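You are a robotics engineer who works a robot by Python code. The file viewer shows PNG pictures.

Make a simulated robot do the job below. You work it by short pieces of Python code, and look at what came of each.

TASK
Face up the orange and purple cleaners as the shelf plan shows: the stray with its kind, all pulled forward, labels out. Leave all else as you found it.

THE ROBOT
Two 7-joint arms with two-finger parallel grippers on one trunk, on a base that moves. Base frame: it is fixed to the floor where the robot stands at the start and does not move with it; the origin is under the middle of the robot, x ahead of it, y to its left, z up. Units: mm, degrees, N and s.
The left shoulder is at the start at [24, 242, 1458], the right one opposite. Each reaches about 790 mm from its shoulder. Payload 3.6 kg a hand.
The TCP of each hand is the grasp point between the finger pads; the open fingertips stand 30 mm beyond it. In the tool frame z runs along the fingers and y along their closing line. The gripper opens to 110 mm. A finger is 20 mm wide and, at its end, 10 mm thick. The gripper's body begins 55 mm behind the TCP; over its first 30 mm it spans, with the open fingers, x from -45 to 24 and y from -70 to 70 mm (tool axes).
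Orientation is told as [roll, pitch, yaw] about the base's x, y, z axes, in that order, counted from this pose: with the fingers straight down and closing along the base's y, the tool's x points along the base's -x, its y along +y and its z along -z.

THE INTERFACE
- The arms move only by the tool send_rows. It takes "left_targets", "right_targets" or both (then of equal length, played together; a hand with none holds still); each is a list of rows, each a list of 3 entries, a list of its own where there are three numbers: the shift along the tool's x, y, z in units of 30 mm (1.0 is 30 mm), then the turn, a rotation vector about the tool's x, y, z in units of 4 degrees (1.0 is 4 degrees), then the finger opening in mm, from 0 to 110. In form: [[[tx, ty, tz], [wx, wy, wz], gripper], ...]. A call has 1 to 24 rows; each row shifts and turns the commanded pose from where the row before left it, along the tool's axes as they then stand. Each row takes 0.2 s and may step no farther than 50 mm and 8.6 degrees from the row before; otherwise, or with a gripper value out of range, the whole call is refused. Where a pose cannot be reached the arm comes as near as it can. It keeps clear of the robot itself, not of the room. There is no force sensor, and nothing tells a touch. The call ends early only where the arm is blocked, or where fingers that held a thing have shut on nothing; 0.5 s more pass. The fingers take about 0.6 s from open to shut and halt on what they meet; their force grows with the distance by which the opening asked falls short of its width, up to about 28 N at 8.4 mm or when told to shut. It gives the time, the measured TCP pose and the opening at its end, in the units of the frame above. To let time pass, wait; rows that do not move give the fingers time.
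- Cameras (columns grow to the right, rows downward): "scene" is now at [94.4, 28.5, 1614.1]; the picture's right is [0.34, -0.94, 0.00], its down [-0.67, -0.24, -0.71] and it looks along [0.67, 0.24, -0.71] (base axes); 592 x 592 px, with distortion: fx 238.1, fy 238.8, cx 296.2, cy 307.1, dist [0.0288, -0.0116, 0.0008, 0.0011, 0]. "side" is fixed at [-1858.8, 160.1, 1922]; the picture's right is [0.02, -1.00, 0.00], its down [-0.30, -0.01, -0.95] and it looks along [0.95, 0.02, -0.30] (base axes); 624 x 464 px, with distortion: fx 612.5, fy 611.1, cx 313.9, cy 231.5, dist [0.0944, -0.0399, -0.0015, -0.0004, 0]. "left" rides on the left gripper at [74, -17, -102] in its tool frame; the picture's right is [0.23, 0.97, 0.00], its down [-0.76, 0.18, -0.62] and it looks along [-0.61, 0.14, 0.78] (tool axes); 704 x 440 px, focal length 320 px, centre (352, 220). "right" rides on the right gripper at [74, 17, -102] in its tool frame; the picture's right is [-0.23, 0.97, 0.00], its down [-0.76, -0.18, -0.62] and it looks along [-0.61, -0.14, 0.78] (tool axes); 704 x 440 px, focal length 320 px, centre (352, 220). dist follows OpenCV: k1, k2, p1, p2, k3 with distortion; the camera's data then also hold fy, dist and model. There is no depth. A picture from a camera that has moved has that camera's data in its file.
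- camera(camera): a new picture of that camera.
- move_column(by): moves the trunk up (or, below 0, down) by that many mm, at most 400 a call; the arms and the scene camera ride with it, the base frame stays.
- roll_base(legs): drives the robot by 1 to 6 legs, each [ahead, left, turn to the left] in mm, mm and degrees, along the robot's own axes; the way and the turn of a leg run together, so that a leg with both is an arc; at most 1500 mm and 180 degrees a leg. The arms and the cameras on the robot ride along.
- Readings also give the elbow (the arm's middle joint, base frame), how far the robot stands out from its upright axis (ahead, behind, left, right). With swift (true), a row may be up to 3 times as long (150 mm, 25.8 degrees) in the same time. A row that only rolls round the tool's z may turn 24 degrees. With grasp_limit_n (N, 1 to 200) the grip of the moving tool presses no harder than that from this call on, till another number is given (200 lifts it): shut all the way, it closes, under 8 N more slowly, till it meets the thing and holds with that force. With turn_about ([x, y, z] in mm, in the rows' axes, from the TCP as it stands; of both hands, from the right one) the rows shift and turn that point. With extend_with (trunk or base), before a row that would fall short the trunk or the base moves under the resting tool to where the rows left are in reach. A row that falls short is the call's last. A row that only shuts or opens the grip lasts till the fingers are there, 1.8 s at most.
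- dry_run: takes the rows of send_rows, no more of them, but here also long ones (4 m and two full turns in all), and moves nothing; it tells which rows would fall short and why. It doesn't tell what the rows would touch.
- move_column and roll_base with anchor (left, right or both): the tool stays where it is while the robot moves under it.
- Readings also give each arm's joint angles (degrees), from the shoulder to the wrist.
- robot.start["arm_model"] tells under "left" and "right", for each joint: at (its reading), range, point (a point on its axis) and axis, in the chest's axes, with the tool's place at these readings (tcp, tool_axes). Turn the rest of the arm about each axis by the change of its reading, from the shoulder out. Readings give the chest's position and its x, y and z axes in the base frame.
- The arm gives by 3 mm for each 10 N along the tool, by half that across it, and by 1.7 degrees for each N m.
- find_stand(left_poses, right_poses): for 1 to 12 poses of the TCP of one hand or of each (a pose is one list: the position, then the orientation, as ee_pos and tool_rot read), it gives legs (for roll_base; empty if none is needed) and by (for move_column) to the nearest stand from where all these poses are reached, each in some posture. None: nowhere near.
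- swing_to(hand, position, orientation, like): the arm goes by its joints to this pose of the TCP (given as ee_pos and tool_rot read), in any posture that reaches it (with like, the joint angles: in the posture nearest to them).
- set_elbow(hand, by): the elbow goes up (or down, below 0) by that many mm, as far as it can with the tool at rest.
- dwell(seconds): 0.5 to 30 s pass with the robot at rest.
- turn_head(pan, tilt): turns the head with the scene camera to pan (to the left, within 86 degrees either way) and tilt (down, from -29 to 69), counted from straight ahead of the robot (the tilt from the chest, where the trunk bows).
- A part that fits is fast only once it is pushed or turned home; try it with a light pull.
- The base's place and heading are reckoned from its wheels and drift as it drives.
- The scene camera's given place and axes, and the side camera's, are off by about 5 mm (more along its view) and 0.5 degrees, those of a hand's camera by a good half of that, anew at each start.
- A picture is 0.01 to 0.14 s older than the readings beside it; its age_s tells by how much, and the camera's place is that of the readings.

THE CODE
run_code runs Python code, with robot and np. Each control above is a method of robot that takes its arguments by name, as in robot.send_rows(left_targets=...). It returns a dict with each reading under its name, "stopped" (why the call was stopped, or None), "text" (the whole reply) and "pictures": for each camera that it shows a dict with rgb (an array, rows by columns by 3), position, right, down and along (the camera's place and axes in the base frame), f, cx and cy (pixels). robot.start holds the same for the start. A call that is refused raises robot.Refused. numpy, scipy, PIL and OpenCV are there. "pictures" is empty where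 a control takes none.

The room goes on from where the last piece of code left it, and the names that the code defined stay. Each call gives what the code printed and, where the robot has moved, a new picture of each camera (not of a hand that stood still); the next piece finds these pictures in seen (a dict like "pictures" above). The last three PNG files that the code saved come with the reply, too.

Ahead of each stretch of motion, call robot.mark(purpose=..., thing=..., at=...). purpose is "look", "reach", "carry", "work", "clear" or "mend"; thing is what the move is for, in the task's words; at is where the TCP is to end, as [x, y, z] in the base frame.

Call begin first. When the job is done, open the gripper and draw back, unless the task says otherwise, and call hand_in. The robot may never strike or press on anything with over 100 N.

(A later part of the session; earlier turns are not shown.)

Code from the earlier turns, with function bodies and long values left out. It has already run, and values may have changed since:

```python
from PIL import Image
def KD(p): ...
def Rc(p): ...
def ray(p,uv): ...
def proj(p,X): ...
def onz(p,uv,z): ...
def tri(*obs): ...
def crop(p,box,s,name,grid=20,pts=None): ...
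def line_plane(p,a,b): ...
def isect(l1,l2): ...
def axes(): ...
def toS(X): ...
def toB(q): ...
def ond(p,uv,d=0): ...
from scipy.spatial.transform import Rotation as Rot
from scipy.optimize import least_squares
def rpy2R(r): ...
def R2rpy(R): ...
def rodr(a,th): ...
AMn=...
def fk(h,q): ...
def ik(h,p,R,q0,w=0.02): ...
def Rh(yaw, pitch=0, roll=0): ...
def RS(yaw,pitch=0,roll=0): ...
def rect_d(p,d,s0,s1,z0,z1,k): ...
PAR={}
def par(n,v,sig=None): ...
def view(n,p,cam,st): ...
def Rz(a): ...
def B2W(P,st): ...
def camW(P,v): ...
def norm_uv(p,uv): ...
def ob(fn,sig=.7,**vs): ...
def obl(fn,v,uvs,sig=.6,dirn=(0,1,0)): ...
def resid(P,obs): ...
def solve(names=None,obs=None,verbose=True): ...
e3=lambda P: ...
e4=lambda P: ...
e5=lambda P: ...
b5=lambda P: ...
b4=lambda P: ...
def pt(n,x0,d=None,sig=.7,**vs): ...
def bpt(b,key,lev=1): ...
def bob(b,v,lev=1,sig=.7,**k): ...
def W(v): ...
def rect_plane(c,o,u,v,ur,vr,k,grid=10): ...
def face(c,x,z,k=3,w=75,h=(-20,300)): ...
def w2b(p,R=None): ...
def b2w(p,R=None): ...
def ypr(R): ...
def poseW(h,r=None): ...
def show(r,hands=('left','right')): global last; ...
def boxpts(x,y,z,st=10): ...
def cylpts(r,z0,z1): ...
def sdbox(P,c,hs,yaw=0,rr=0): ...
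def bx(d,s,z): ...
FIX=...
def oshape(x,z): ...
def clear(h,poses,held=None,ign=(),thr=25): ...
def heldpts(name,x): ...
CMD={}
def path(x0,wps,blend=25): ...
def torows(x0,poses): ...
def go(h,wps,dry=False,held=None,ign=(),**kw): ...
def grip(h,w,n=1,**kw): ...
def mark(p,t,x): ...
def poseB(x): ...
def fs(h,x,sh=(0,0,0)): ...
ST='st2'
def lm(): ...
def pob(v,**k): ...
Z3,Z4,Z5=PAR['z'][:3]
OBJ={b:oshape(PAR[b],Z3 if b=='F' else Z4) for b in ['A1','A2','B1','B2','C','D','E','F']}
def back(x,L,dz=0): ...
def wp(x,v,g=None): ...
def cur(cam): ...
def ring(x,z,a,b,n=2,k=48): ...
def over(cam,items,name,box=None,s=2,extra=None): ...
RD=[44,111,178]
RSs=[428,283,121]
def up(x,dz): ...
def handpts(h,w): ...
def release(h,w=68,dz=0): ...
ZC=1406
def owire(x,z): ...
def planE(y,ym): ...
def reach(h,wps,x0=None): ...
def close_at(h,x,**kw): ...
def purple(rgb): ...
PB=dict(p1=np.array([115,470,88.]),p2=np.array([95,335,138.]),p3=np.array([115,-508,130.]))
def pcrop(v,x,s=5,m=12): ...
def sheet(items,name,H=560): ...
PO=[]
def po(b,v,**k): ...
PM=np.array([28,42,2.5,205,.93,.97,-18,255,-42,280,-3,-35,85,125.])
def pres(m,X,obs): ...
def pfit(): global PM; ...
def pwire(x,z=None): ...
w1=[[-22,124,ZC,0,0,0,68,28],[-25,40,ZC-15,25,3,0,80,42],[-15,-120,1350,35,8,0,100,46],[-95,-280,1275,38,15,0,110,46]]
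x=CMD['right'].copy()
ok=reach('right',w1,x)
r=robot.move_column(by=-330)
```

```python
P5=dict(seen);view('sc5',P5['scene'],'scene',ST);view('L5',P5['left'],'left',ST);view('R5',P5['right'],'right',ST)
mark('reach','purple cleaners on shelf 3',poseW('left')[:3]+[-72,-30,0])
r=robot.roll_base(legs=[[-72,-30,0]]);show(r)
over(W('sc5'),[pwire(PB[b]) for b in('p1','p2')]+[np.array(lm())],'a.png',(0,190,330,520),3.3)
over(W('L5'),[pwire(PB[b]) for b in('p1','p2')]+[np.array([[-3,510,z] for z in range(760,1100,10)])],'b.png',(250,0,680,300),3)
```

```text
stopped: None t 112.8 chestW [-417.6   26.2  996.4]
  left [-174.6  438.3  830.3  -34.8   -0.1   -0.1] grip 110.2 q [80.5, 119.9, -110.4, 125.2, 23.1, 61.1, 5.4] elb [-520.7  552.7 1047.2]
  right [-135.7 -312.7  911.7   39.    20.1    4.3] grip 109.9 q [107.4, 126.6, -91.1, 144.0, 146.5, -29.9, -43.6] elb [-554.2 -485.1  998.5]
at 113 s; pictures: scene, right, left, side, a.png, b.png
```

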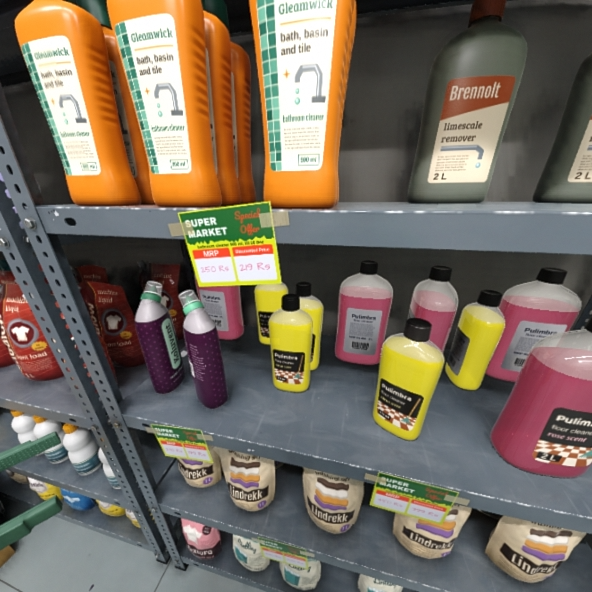

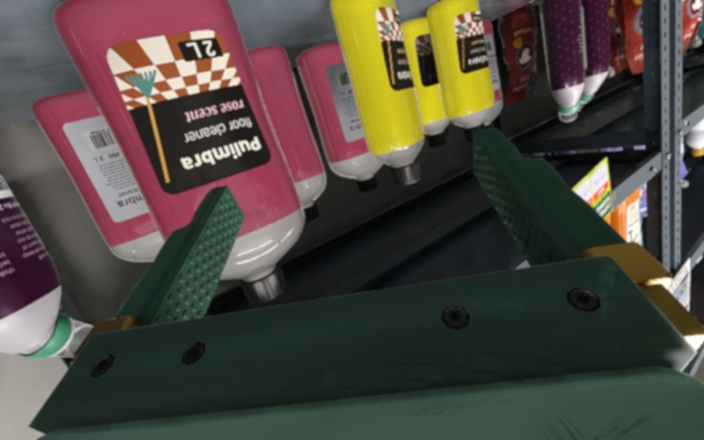

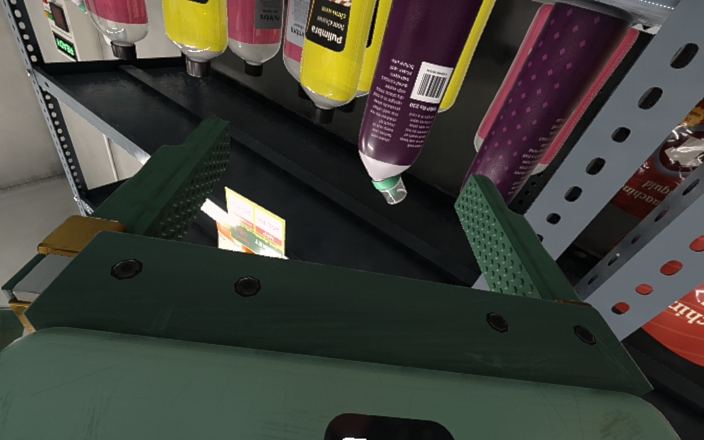

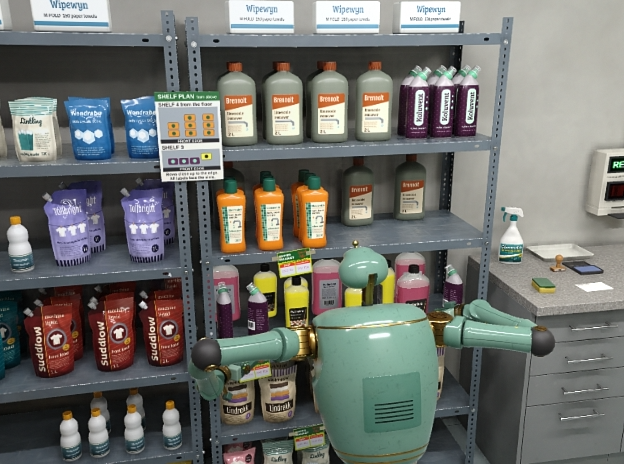

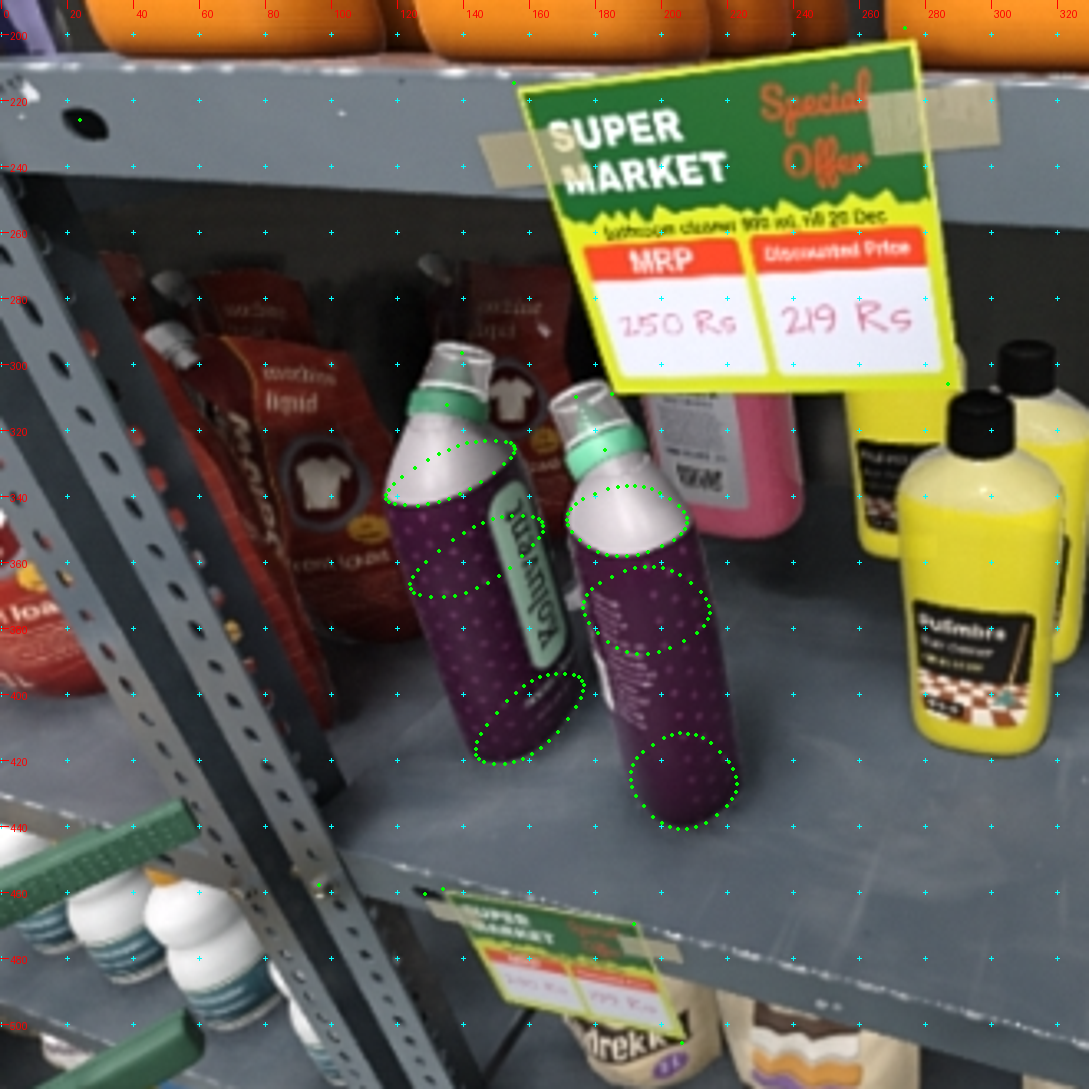

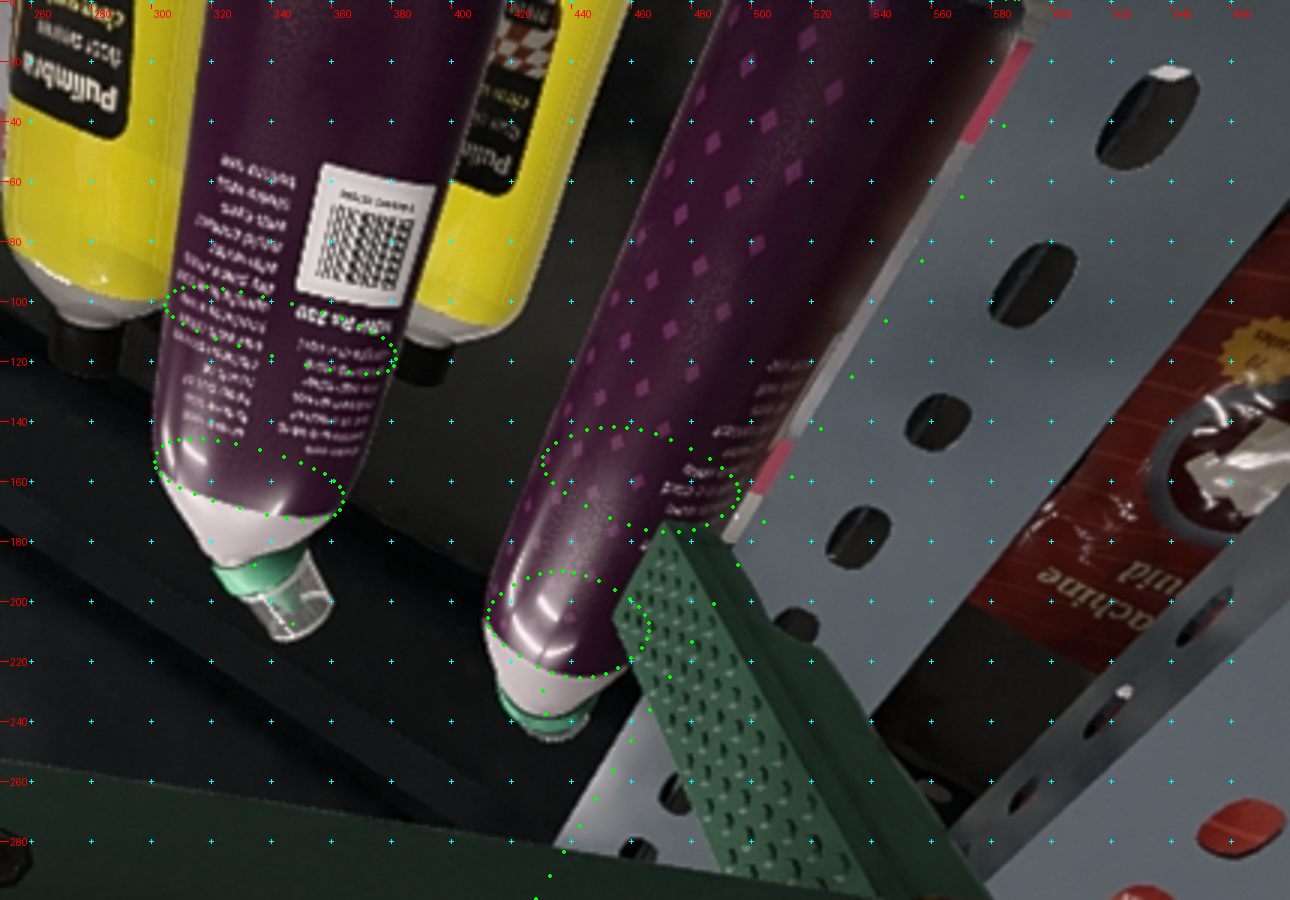

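```python
def plane_d(c,uv,d):
    o,r=ray(c,uv);return o+r*(d-o[0])/r[0]
print('post',[plane_d(W('L5'),u,-2) for u in[(595,14),(513,150),(435,280)]],[plane_d(W('sc5'),u,-2) for u in[(104,446),(30,290)]])
P6=dict(seen);par('st3',PAR['st2'],[5,5,.5]);ST='st3'
view('sc6',P6['scene'],'scene',ST);view('L6',P6['left'],'left',ST);view('R6',P6['right'],'right',ST)
edge=np.array([[0,s,Z3] for s in range(-540,510,20)])
over(W('sc6'),[pwire(PB[b]) for b in('p1','p2')]+[np.array(lm()),edge],'a.png',(20,180,480,530),3.3)
over(W('L6'),[pwire(PB[b]) for b in('p1','p2')]+[np.array([[-2,506,z] for z in range(760,1100,10)])],'b.png',(250,0,704,300),2.5)
over(W('R6'),[pwire(PB[b]) for b in PB]+[ring([103,-322,5],Z3+z,48,74,3) for z in(5,205)],'c.png',(0,0,704,400),2)
```

```text
post [array([ -2. , 507.8, 749.7]), array([ -2. , 507.5, 816.1]), array([ -2. , 507. , 929.4])] [array([ -2. , 497.7, 745.8]), array([  -2. ,  490.9, 1058.5])]
at 113 s; pictures: a.png, b.png, c.png
```

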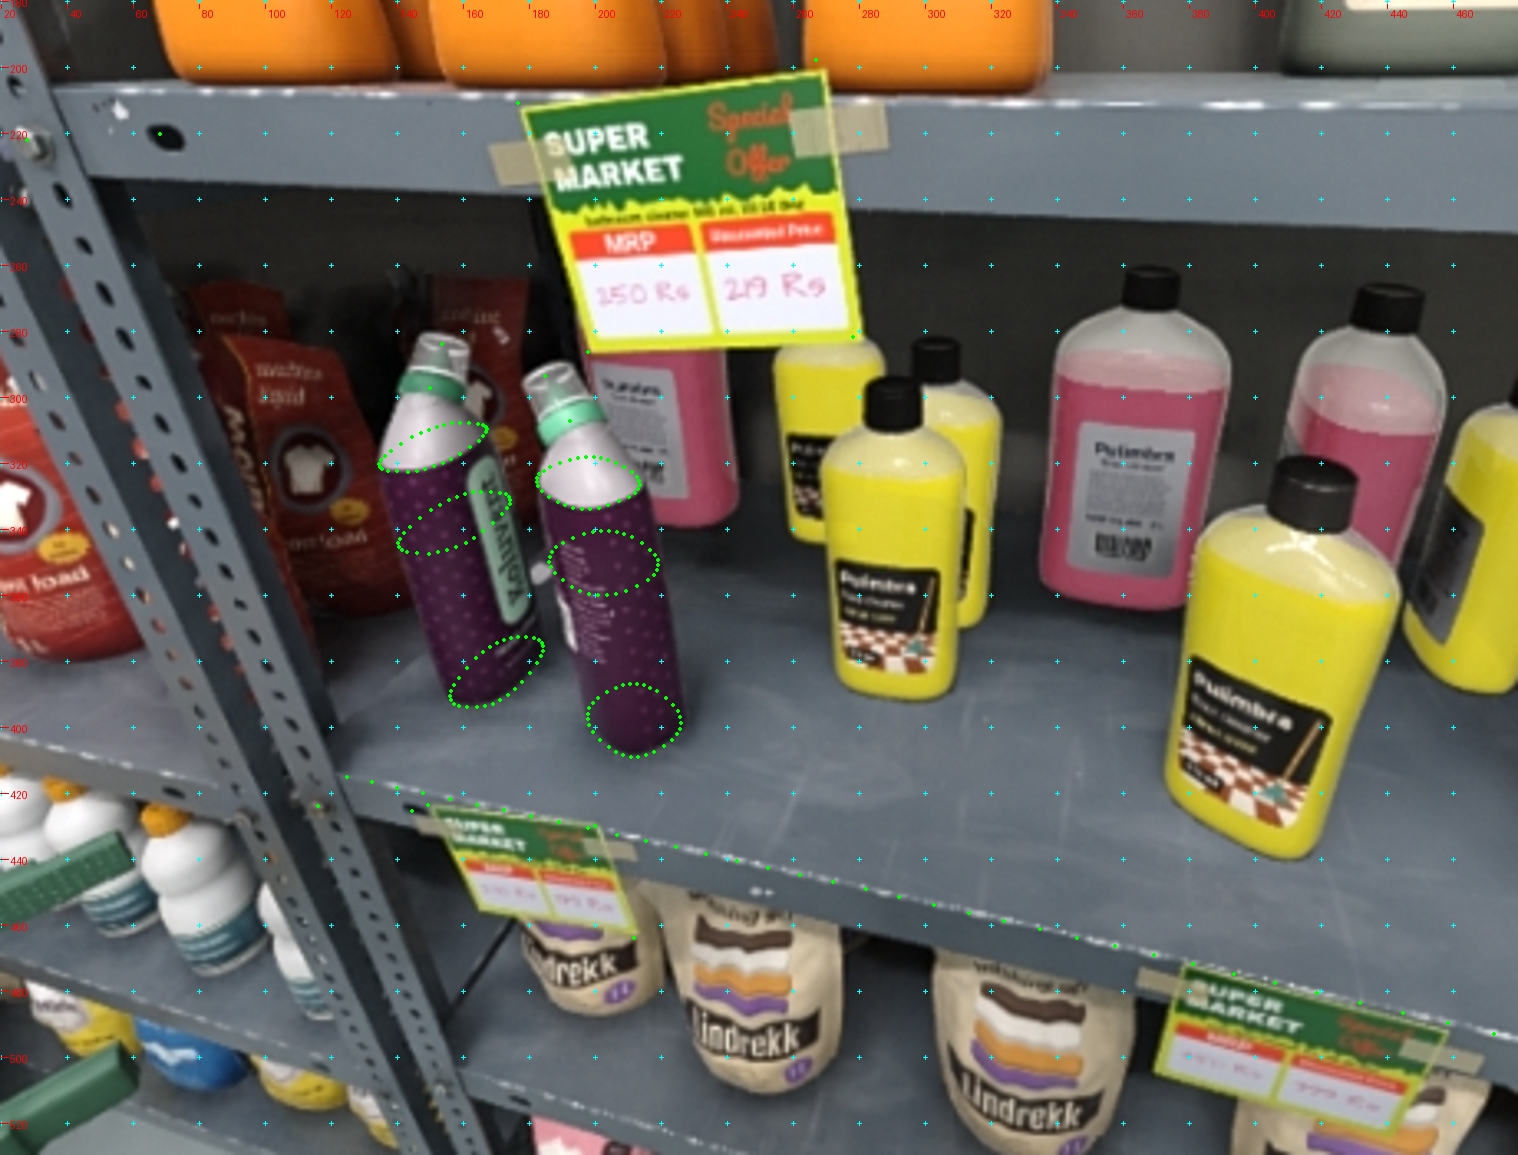

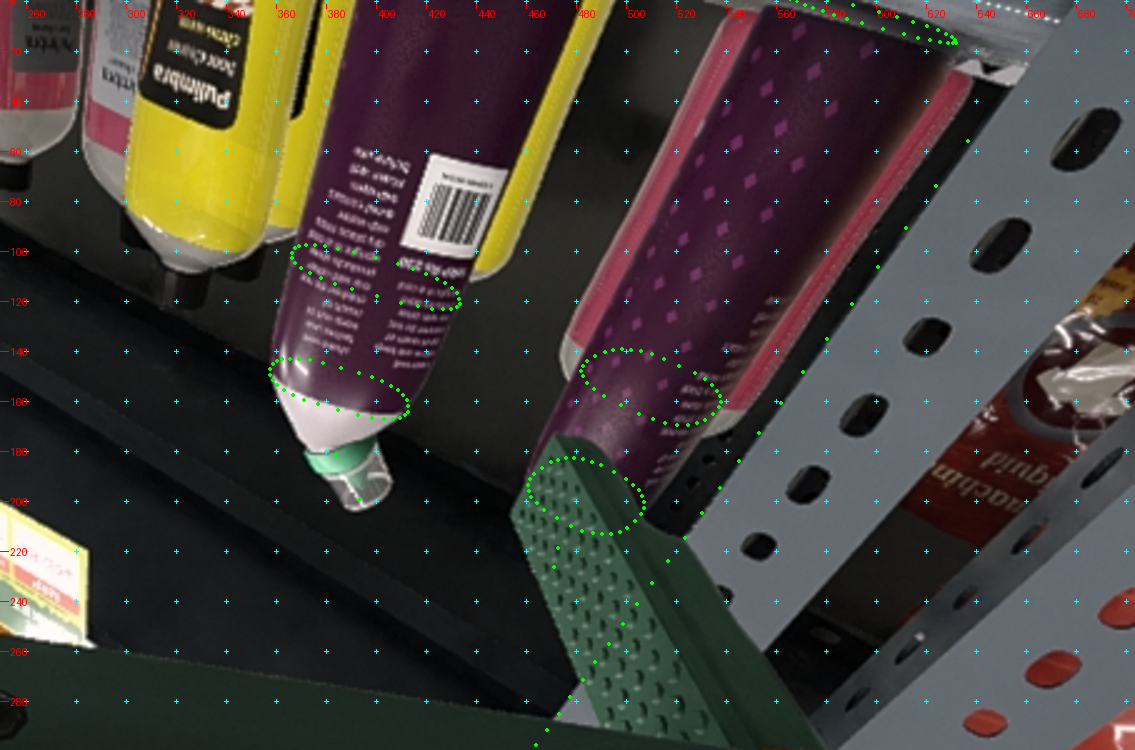

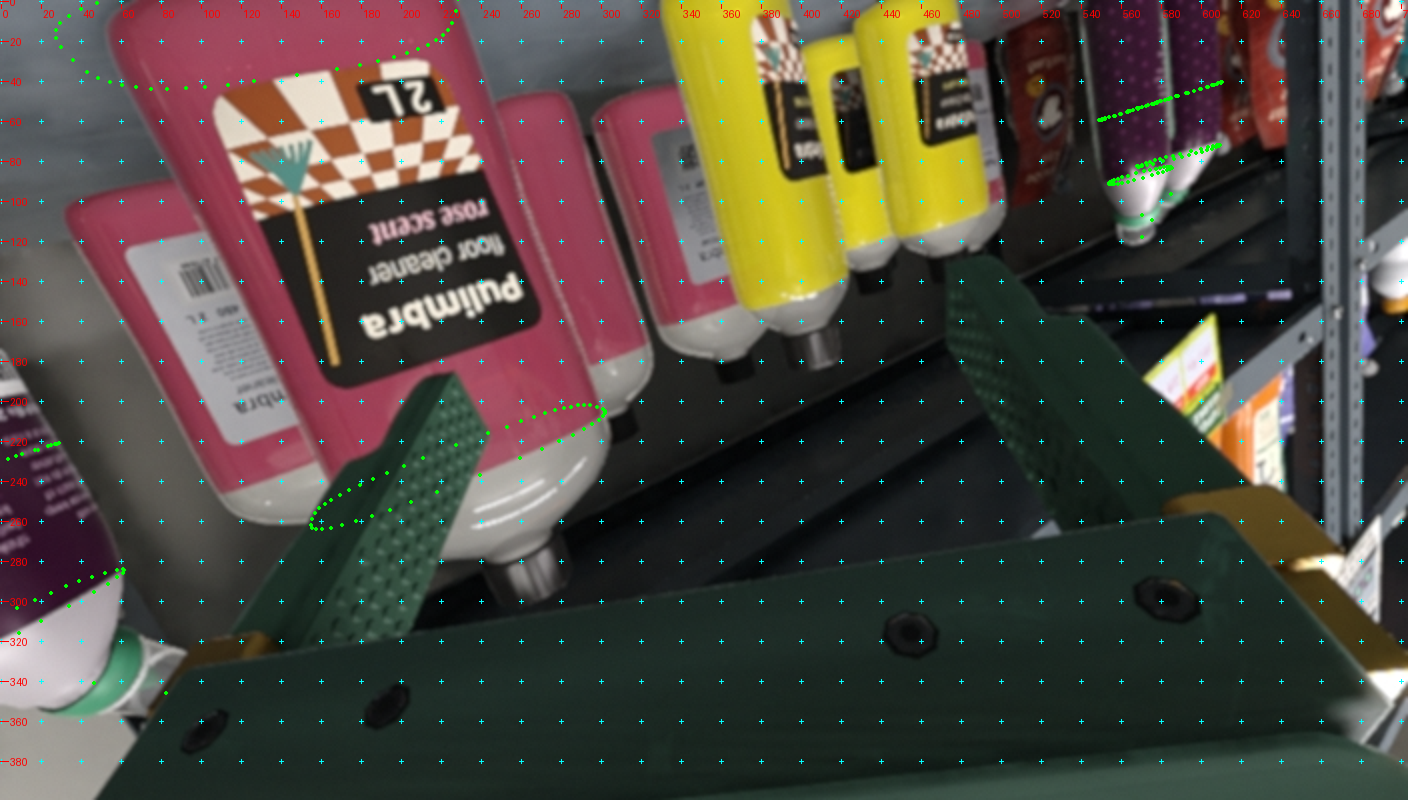

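```python
def pshape(x,z=None):
    z=Z3 if z is None else z;o=Rz(x[2])@[0,-20,0]
    return [([x[0],x[1],z+103],[27.5,41,103],x[2],24),([x[0]+o[0],x[1]+o[1],z+239],[19,30,33],x[2],18)]
for b in PB: OBJ[b]=pshape(PB[b])
OBJ['y1']=[([170,165,Z3+130],[29,49,130],0,20)];OBJ['y2']=[([107,-77,Z3+130],[29,49,130],-24,20)];OBJ['pink']=[([103,-321,Z3+140],[48,73,140],5,36)]
FIX['postL']=[bx((-4,0),(507,620),(0,2000)),bx((-4,40),(545,585),(0,2000))]
FIX['postR']=[bx((-4,0),(-598,-556),(0,2000)),bx((-4,40),(-598,-594),(0,2000))]
FIX['tag3']=[bx((-4,0),(305,440),(650,743)),bx((-4,0),(-160,-35),(650,741))]
for b in ['A1','A2','B1','B2','C','D','E','F']: OBJ.pop(b,None)
def chest(r=None):
    r=r or last;return b2w(r['chest position'],np.array(r['chest axes']).T)
def fkW(h,q):
    c,Rc_=chest();p,R,pts=fk(h,q);return Rc_@p+c,Rc_@R,pts@Rc_.T+c
def ikW(h,x,q0,ez=None):
    c,Rc_=chest();p=Rc_.T@(np.array(x[:3])-c);R=Rc_.T@Rh(*x[3:6]);m=AMn[h];q0=np.clip(np.array(q0,float),m['rg'][:,0]+1,m['rg'][:,1]-1)
    def f(q):
        a,b,pts=fk(h,q);return np.r_[a-p,200*Rot.from_matrix(b@R.T).as_rotvec(),.003*(q-q0),0 if ez is None else .02*((Rc_@pts[3]+c)[2]-ez)]
    r=least_squares(f,q0,bounds=(m['rg'][:,0],m['rg'][:,1]));return r.x,np.linalg.norm(r.fun[:6])
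print(fkW('left',last['left_joint angles'])[0],poseW('left'))
ZP=Z3+150;PT=12
key=dict(pre=[-30,270,ZP,40,PT,0],H=[85,339,ZP,61,PT,0],spot=[60,110,ZP,-100,PT,0],F1=[107,469,ZP,97,PT,0],L=[30,444,ZP,0,PT,0],Lb=[-35,444,ZP,0,PT,0],F2=[60,110,ZP,20,PT,0],M=[30,345,ZP,30,PT,0],Mb=[-30,310,ZP,30,PT,0],R=[30,250,ZP,30,PT,0],ho=[-90,45,ZP+50,-85,PT,0])
for k,x in key.items():
    q,e=ikW('left',x,[60,10,-20,110,20 if x[3]>-50 else 130,-90,60 if x[3]>-50 else -20],780)
    print(k,q,round(e,1),fkW('left',q)[2][3])
```

```text
[-175.7  438.6  832.1] [-174.6  438.3  830.3  -34.8   -0.1   -0.1]
pre [  50.1   20.4  -45.1  139.    24.4 -164.   120.1] 0.0 [-240.9  359.1  736.7]
H [  62.7   17.7  -36.   104.9   13.5 -147.9  117.2] 0.0 [-185.2  348.6  778.1]
spot [  66.     4.    -1.5   79.5  138.5 -132.2   -9.2] 0.0 [-162.8  291.7  788.4]
F1 [  73.     1.2    0.3   65.8  -37.3 -124.9  107.8] 0.0 [-139.4  277.4  818.7]
L [ 15.2  46.3  20.1 129.5  48.9 -56.9  36.1] 0.0 [-399.6  500.6  779.8]
Lb [ -1.4  42.7  35.  140.1  53.8 -55.9  33.9] 0.0 [-466.5  491.3  779.7]
F2 [  66.2    8.1  -58.6  115.9   16.5 -135.9  108.7] 0.0 [-170.9  289.7  778.9]
M [  48.    40.3  -31.4  136.2   21.2 -121.4   99.3] 0.0 [-270.4  459.5  779.4]
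Mb [  50.2   37.3  -42.9  144.    27.9 -146.1  116. ] 13.1 [-259.5  442.7  772. ]
R [  60.4   27.6  -50.2  131.7   27.2 -145.   116.2] 0.0 [-207.8  394.4  778.6]
ho [ 57.5  29.5 -28.9 132.  106.1 -70.5   3.5] 0.0 [-218.8  411.4  779.7]
at 113 s; pictures: none, as the robot has not moved
```

```python
for k,x in key.items():
    x=list(x);x[4]=0
    q,e=ikW('left',x,[60,10,-20,110,20 if x[3]>-50 else 130,-90,60 if x[3]>-50 else -20],700)
    print(k,q,round(e,1),fkW('left',q)[2][3])
def simswing(h,q1):
    q0=np.array(last[h+'_joint angles']);ps=[]
    for t in np.linspace(0,1,11):
        p,R,pts=fkW(h,q0+(q1-q0)*t);ps.append(np.r_[p,ypr(R),110]);print('  ',ps[-1][:6],'elb',pts[3],'wr',pts[5])
    clear(h,ps,thr=60)
for x in ([-45,190,ZP,0,0,0],[-70,150,ZP,-25,0,0]):
    q,e=ikW('left',x,[45,30,-25,135,25,-100,70],740);print(x,q,e);simswing('left',q)
```

```text
pre [  36.5   14.8  -39.9  136.7  -25.9 -119.2   85. ] 0.0 [-300.8  330.8  699.8]
H [ 47.5  -5.5 -13.4 103.1 -50.9 -94.6  77.8] 0.0 [-239.4  232.9  723.9]
spot [  62.8    2.     1.8   76.9  141.7 -126.8  -16.1] 0.0 [-174.1  282.4  774.9]
F1 [  70.2    0.7    0.2   63.   -52.4 -117.4  107.5] 0.1 [-148.1  274.7  805.9]
L [ 21.9  19.5  27.8 127.9  55.6 -54.1   2.5] 0.0 [-374.6  385.5  700.5]
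Lb [  9.8  18.3  36.4 138.   62.6 -53.9   2.2] 0.0 [-438.3  382.1  700.1]
F2 [ 38.7 -10.3 -38.6 114.3 -41.5 -83.3  66.4] 0.0 [-288.9  195.4  706.5]
M [ 30.7  18.7 -15.  134.4 -16.7 -85.2  66.6] 0.0 [-326.7  361.5  700.2]
Mb [ 27.1  21.8 -26.8 144.  -20.9 -99.3  75.5] 3.4 [-347.7  372.3  699.2]
R [ 38.   11.  -33.1 129.8 -25.7 -98.6  74.5] 0.0 [-290.5  313.1  700.2]
ho [ 39.9   0.3  -8.2 131.2 110.8 -97.8   0.2] 0.0 [-275.4  267.   702.9]
[-45, 190, np.float64(885.7424350020316), 0, 0, 0] [ 41.6  34.  -54.8 144.  -16.9 -95.4  89.4] 25.91893170169277
   [-175.7  438.6  832.1  -34.9   -0.1   -0.1] elb [-523.   550.7 1048.8] wr [-331.5  547.3  831.8]
   [-157.   384.3  787.7  -45.2   10.7   -0. ] elb [-480.7  567.9 1033.4] wr [-288.5  516.8  823.1]
   [-144.6  336.4  749.8  -52.4   19.6    1.2] elb [-439.7  578.1 1011.6] wr [-253.7  478.3  813.4]
   [-131.8  293.1  721.7  -55.7   26.     4.3] elb [-401.5  581.1  984. ] wr [-227.9  434.2  805. ]
   [-115.3  252.   706.4  -54.8   29.3    9.2] elb [-367.7  577.   951.9] wr [-210.8  387.3  799.5]
   [-95.  212.6 706.4 -50.2  29.   14.9] elb [-339.1  566.   916.3] wr [-201.5  340.2  798.5]
   [-72.9 177.5 722.6 -43.1  24.9  19.2] elb [-316.8  548.4  878.9] wr [-198.7  295.4  802.6]
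   [-51.9 151.9 753.6 -34.7  17.9  20.3] elb [-301.2  524.7  841.1] wr [-200.6  254.8  812. ]
   [-35.3 141.9 794.7 -24.7   9.5  17.4] elb [-292.3  495.6  804.4] wr [-205.6  220.3  826.1]
   [-26.4 151.7 838.  -12.5   1.7  10.4] elb [-290.   461.8  770.4] wr [-211.8  193.   843.8]
   [-28.6 181.6 874.5   2.5  -3.3  -0.1] elb [-293.9  424.   740.3] wr [-218.2  173.3  863.6]
  clearance {('fing', 's3'): (4.2, 6), ('fing', 'tag3'): (51.5, 4)}
[-70, 150, np.float64(885.7424350020316), -25, 0, 0] [ 16.   26.1 -24.2 144.    3.7 -37.2  35.4] 40.892942401007744
   [-175.7  438.6  832.1  -34.9   -0.1   -0.1] elb [-523.   550.7 1048.8] wr [-331.5  547.3  831.8]
   [-151.2  378.8  807.9  -46.2    5.3    1.5] elb [-474.2  569.3 1035.2] wr [-282.1  515.4  825.5]
   [-137.9  317.3  787.4  -55.7    8.5    2.9] elb [-429.   579.3 1010.6] wr [-243.7  472.6  815.5]
   [-132.   256.9  774.5  -62.9    9.5    4.8] elb [-390.5  580.7  976.6] wr [-217.4  423.6  805.8]
   [-129.4  200.1  771.5  -67.2    8.6    7.2] elb [-360.9  573.8  935.7] wr [-202.3  373.3  799.9]
   [-126.3  150.6  779.5  -68.4    6.1    9.6] elb [-342.   559.   890.6] wr [-195.9  326.2  799.6]
   [-119.3  112.2  797.2  -66.4    2.4   11.4] elb [-334.3  537.1  844.2] wr [-195.4  286.2  805.1]
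   [-106.2   89.5  821.   -61.1   -1.8   11.7] elb [-337.8  508.8  799.8] wr [-197.9  255.8  815. ]
   [-86.7  86.4 845.1 -52.6  -5.5   9.9] elb [-351.6  474.9  759.9] wr [-201.7  236.6  826.9]
   [-63.8 105.  862.2 -41.   -7.4   5.8] elb [-374.2  436.6  727. ] wr [-206.1  228.6  837.7]
   [-43.4 144.8 865.5 -27.   -6.3   0.1] elb [-403.5  394.6  703.1] wr [-211.6  230.6  844.8]
  clearance {}
at 113 s; pictures: none, as the robot has not moved
```

```python
CMD['left']=np.r_[poseW('left'),110];CMD['right']=np.r_[poseW('right'),110]
gH=back([*PB['p2'][:2],ZP,PB['p2'][2]-90,0,0,85],8)
w1=[[-95,330,850,-40,0,0,100,45],[-10,215,880,-20,0,0,85,45],[25,200,ZP,25,0,0,85,40],wp(back(gH,95),36),wp(back(gH,40),30),wp(gH,18)]
clear('left',path(CMD['left'],w1));reach('left',w1)
SP=np.array([62,105])
sH=back([*SP,ZP-1.5,-100,0,0,0],8)
w2=[wp(up(gH,14),12,0),[55,280,ZP+20,35,0,0,0,32],[50,190,ZP+20,-25,0,0,0,34],[58,125,ZP+14,-85,0,0,0,34],wp(up(sH,10),28),wp(sH,7)]
HW=55;g=gH.copy();g[6]=0;clear('left',path(g,w2),heldpts('p2',g),('p2',));reach('left',w1+w2)
```

```text
clearance {('fing', 'p2'): (15.0, 22), ('body', 'p2'): (22.0, 22)}
23 left hand would fall short: row 6, 7, 8, 9, 10, 11, 12, 13, 14, 15, 16 (row 6: joint 4 at its end (1 is at the shoulder); short by 29.0 mm and 4.0 degrees; another posture of the arm reaches the last pose; with extend_with the robot looks for a place from which the rows are in reach)
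  clearance {('held', 's3'): (-1.4, 25), ('body', 'y1'): (-5.5, 24)}
47 left hand would fall short: row 3, 4, 5, 6, 7, 8, 9, 10 (row 3: joint 4 at its end (1 is at the shoulder); short by 39.0 mm and 5.0 degrees; another posture of the arm reaches the last pose; with extend_with the robot looks for a place from which the rows are in reach)
at 113 s; pictures: scene, side
```

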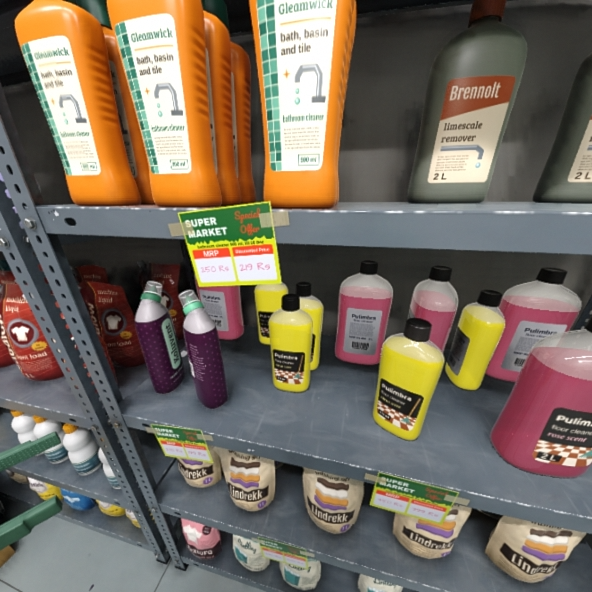

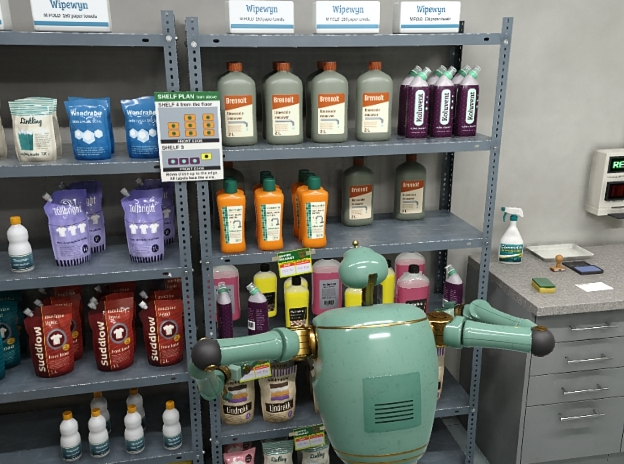

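```python
xs=np.array([-70,75,905,-62,0,0,110.])
qs,e=ikW('left',xs,[45,20,-15,135,80,-80,10],730);print(qs,e);simswing('left',qs)
def wdist(h,ps):
    sh=fkW(h,last[h+'_joint angles'])[2][1]
    d=[np.linalg.norm(x[:3]-190*Rh(*x[3:6])[:,2]-sh) for x in ps];print('  wrist-shoulder min/max',round(min(d)),int(np.argmin(d)),round(max(d)))
w1=[[35,140,ZP+5,-22,0,0,85,40],[52,215,ZP,22,0,0,85,38],wp(back(gH,80),36),wp(back(gH,40),30),wp(gH,18)]
ps=path(xs,w1);clear('left',ps);wdist('left',ps)
```

```text
[ 35.6  30.4 -24.1 140.6  71.2 -48.8   4.2] 0.0002590684962410122
   [-175.7  438.6  832.1  -34.9   -0.1   -0.1] elb [-523.   550.7 1048.8] wr [-331.5  547.3  831.8]
   [-134.9  394.1  818.9  -41.     3.5    2.4] elb [-477.6  568.6 1034.1] wr [-277.9  518.6  830.6]
   [-103.7  342.3  808.4  -46.5    5.9    4. ] elb [-434.   578.7 1011.9] wr [-233.7  479.5  828. ]
   [-82.3 286.8 802.7 -51.4   7.3   4.9] elb [-394.3  581.   983.2] wr [-200.   434.1  826.8]
   [-70.  231.6 803.7 -55.5   7.6   5.4] elb [-360.1  575.8  949.2] wr [-176.7  386.8  829. ]
   [-64.8 180.5 811.8 -58.8   7.2   5.3] elb [-332.6  563.3  911.6] wr [-162.5  341.8  835.7]
   [-64.5 137.  826.5 -61.3   6.2   5. ] elb [-312.7  544.3  872.1] wr [-155.3  302.7  847. ]
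   [-66.6 103.7 846.1 -62.9   4.7   4.3] elb [-300.7  519.4  832.5] wr [-152.9  272.2  861.8]
   [-68.9  82.1 867.9 -63.5   3.1   3.2] elb [-296.6  489.3  794.5] wr [-153.5  252.   878.1]
   [-70.2  72.8 888.7 -63.2   1.4   1.8] elb [-300.   454.8  759.7] wr [-155.7  242.4  893.3]
   [-70.  75. 905. -62.   0.  -0.] elb [-310.   416.7  729.6] wr [-159.2  242.8  905. ]
  clearance {('fing', 'tag3'): (52.3, 3), ('fing', 's3'): (59.8, 4)}
  clearance {('fing', 'p2'): (15.0, 21), ('body', 'p2'): (22.0, 21)}
  wrist-shoulder min/max 258 0 419
at 113 s; pictures: none, as the robot has not moved
```

```python
mark('reach','purple cleaner facing backward',gH)
pb=poseB(xs)
r=robot.swing_to(hand='left',position=pb[:3],orientation=pb[3:],like=qs.tolist());show(r)
CMD['left']=np.r_[poseW('left'),110]
if np.abs(CMD['left']-xs).max()<3: CMD['left']=xs.copy()
SP=np.array([50,100])
sH=back([*SP,ZP-1.5,-90,0,0,0],8)
w2=[wp(up(gH,14),12,0),[55,280,ZP+20,35,0,0,0,32],[48,190,ZP+20,-20,0,0,0,34],[50,125,ZP+14,-76,0,0,0,34],wp(up(sH,10),28),wp(sH,7)]
g=gH.copy();g[6]=0;clear('left',path(g,w2),heldpts('p2',g),('p2',))
reach('left',w1);reach('left',w1+w2)
```

```text
stopped: None t 115.0 chestW [-417.3   26.6  995. ]
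  left [-68.3  74.4 904.  -62.    0.    0.2] grip 110.2 q [84.0, 58.6, -80.8, 140.8, -9.5, -21.0, 89.6] elb [-232.2  520.3  907.5]
  right [-134.6 -310.   910.8   38.9   20.2    4.4] grip 109.9 q [107.4, 126.7, -91.1, 144.0, 146.5, -29.8, -43.6] elb [-554.2 -485.1  998.5]
  clearance {('held', 's3'): (-1.4, 24), ('body', 'y1'): (23.0, 23)}
22 every row is in reach
45 every row is in reach
at 115 s; pictures: scene, left, side
```

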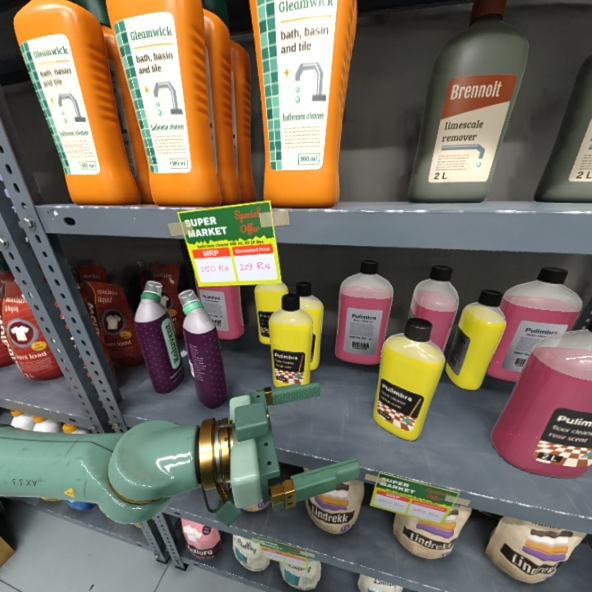

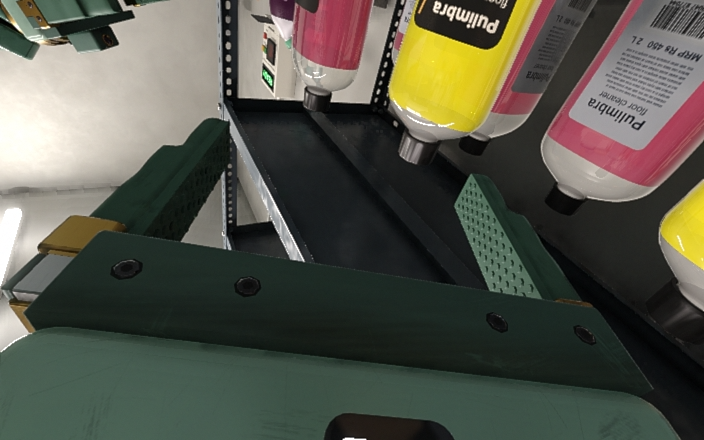

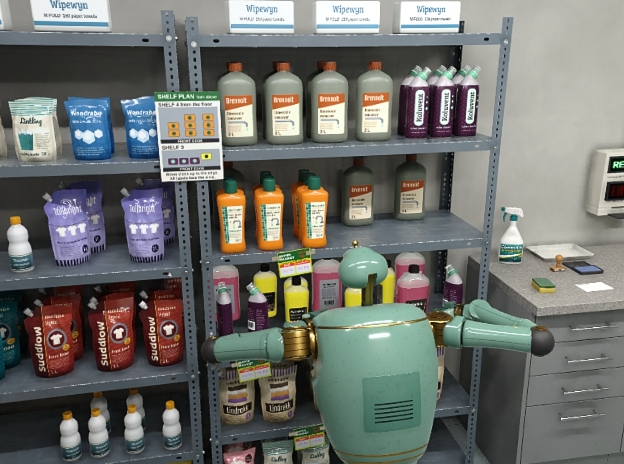

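```python
go('left',w1)
```

```text
stopped: None t 120.1 chestW [-417.4   26.7  995.2]
  left [ 81.7 332.1 884.5  61.4   0.1  -0. ] grip 86.2 q [58.3, 16.6, -37.7, 103.7, -10.4, -134.0, 108.0] elb [-200.9  346.5  758.3]
  err [ 0.3  0.2 -1.2 -0.   0.1 -0. ]
at 120 s; pictures: scene, left, side
```

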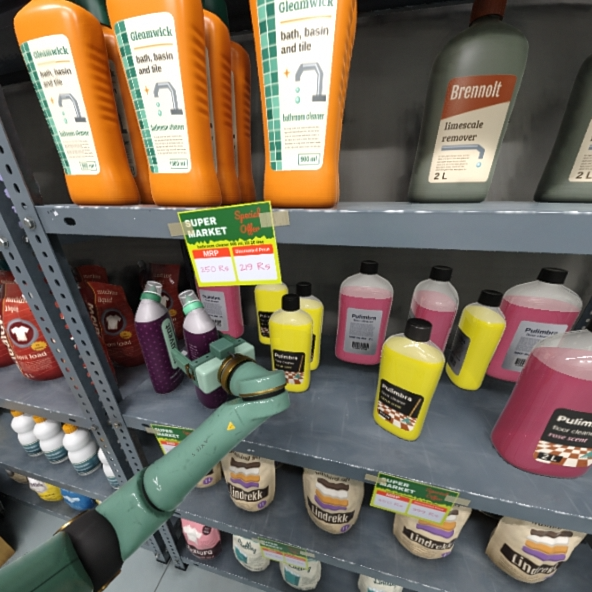

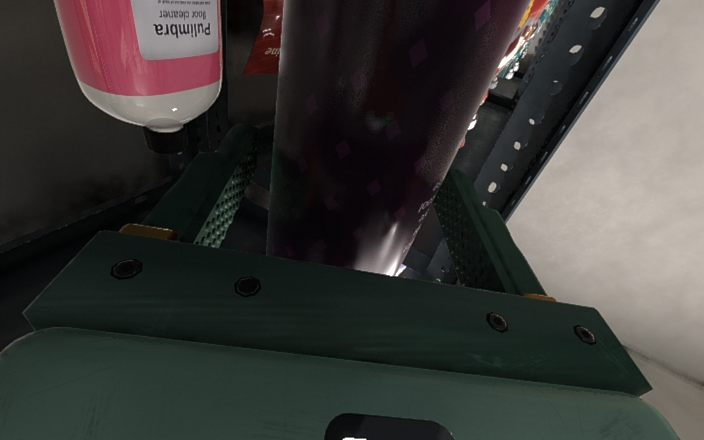

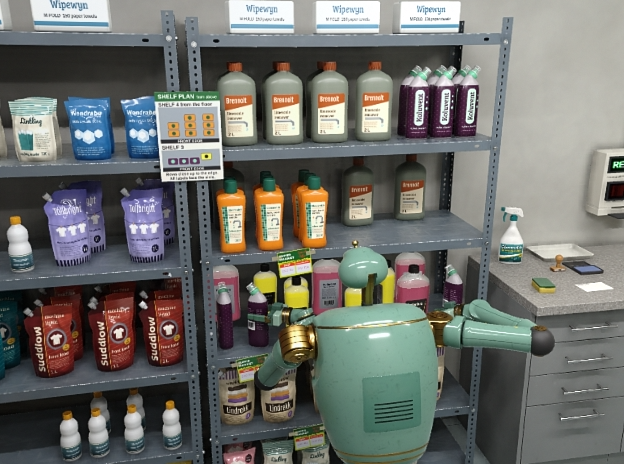

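```python
over('left',[pwire(PB['p2']),pwire(PB['p1'])],'a.png',(100,0,704,330),2)
over('scene',[pwire(PB['p2']),pwire(PB['p1'])],'b.png',(80,260,400,560),3)
reach('left',w2)
```

```text
25 every row is in reach
at 120 s; pictures: scene, side, a.png, b.png
```

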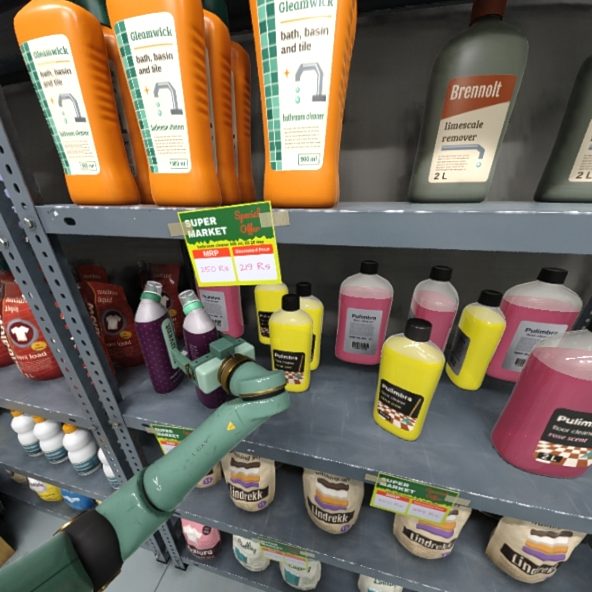

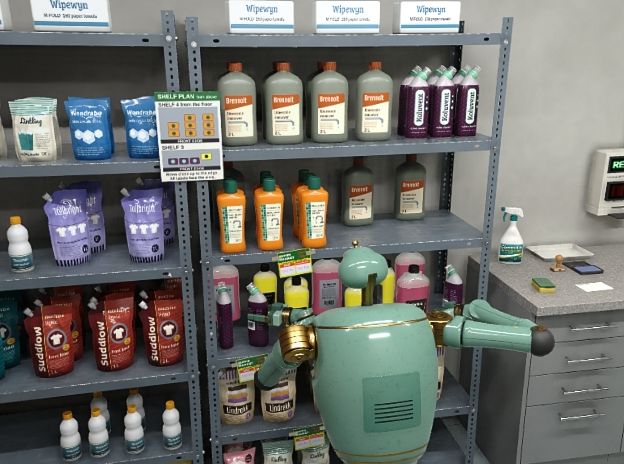

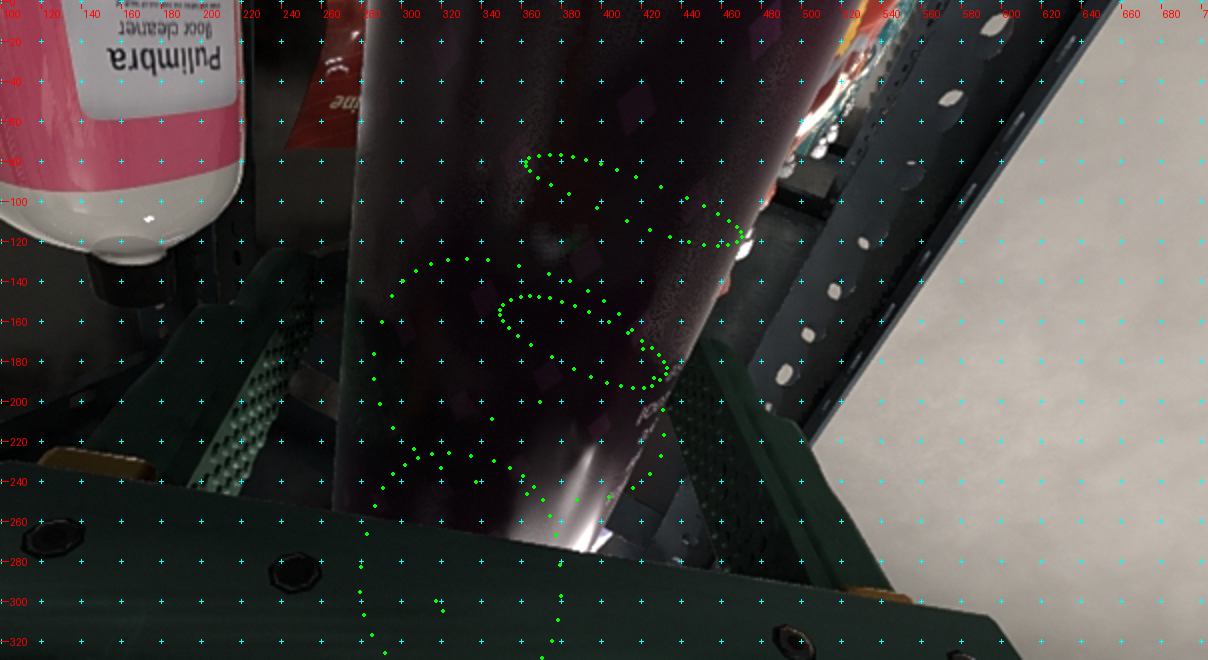

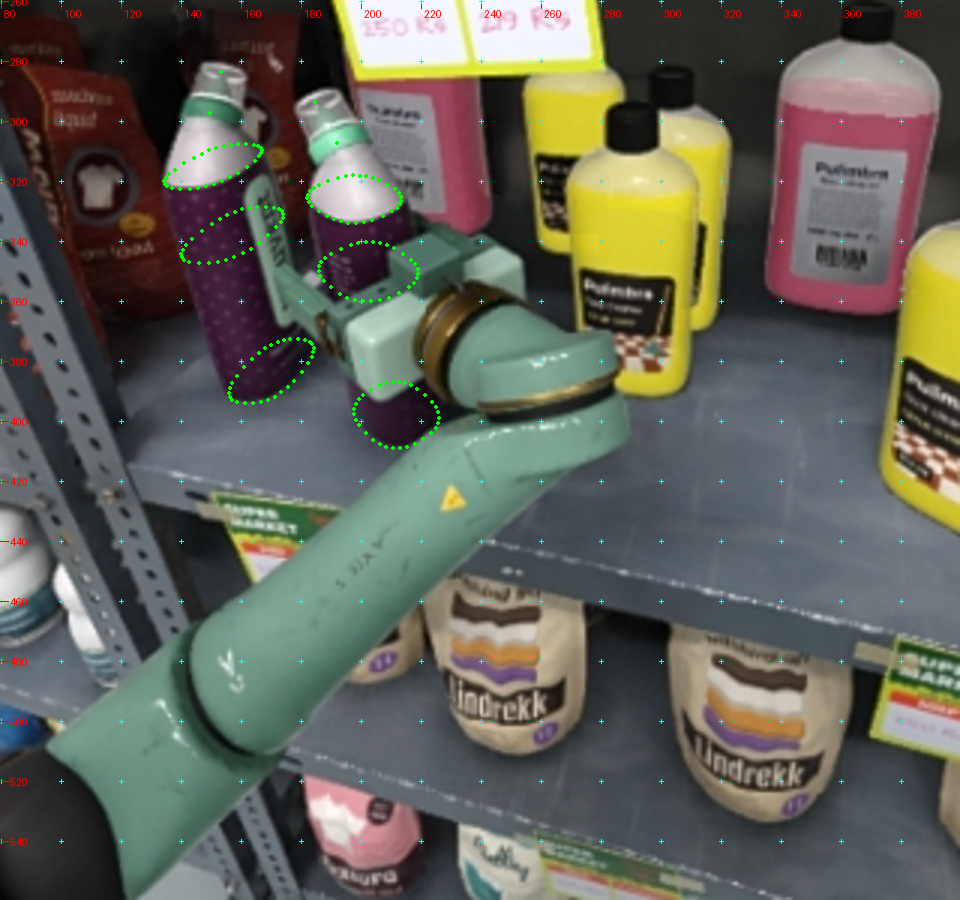

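```python
def axesW(h,q):
    m=AMn[h];R=np.eye(3);ax=[]
    for i in range(7): ax.append(R@m['ax'][i]);R=R@rodr(m['ax'][i],np.radians(q[i]-m['at'][i]))
    return np.array(ax)@chest()[1].T
def tube(p0,p1,r,n=6,k=16):
    a=(p1-p0)/np.linalg.norm(p1-p0);u=np.cross(a,[.3,.1,1]);u/=np.linalg.norm(u);v=np.cross(a,u)
    return np.array([p0+(p1-p0)*t+r*(u*np.cos(b)+v*np.sin(b)) for t in np.linspace(0,1,n) for b in np.linspace(0,6.283,k,endpoint=False)])
def armpts(h,q,n=3):
    p,R,pts=fkW(h,q);a6=axesW(h,q)[5];a6*=-np.sign(a6@R[:,2]);w=pts[5]
    return tube(w+a6*5,w+a6*62,40,n,24),tube(pts[3],w+a6*40,36,2*n+2)
k,f=armpts('left',last['left_joint angles'],2)
over('scene',[k,f],'a.png',(40,280,400,592),3)
def side(x,L):
    x=np.array(x,float);x[:3]+=L*Rh(x[3],0)[:,1];return x
gH2=side(gH,-2)
w=close_at('left',gH2);assert 48<w<62
mark('carry','purple cleaner, turned, to the free spot',sH)
sH[2]=ZP-2.5
w2=[wp(up(gH2,12),12,0),[55,280,ZP+18,35,0,0,0,34],[48,190,ZP+18,-20,0,0,0,36],[50,125,ZP+12,-76,0,0,0,36],wp(up(sH,8),32),wp(sH,8)]
print(len(path(CMD['left'],w2)))
go('left',w2)
```

```text
stopped: None t 121.2 chestW [-417.3   26.7  995.2]
  left [ 83.  331.1 885.1  61.3  -0.    0.2] grip 54.8 q [58.4, 16.4, -37.9, 103.2, -10.6, -134.0, 107.9] elb [-201.1  341.3  761.9]
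24
stopped: None t 126.3 chestW [-417.4   26.7  995.5]
  left [ 50.  106.7 884.8 -90.2  -0.1   0.4] grip 54.8 q [95.0, 46.3, -85.2, 91.0, -18.9, 53.8, 65.7] elb [-175.1  477.8  926.4]
  err [-0.  -1.3  1.6 -0.2 -0.1  0.4]
at 126 s; pictures: scene, left, side, a.png
```

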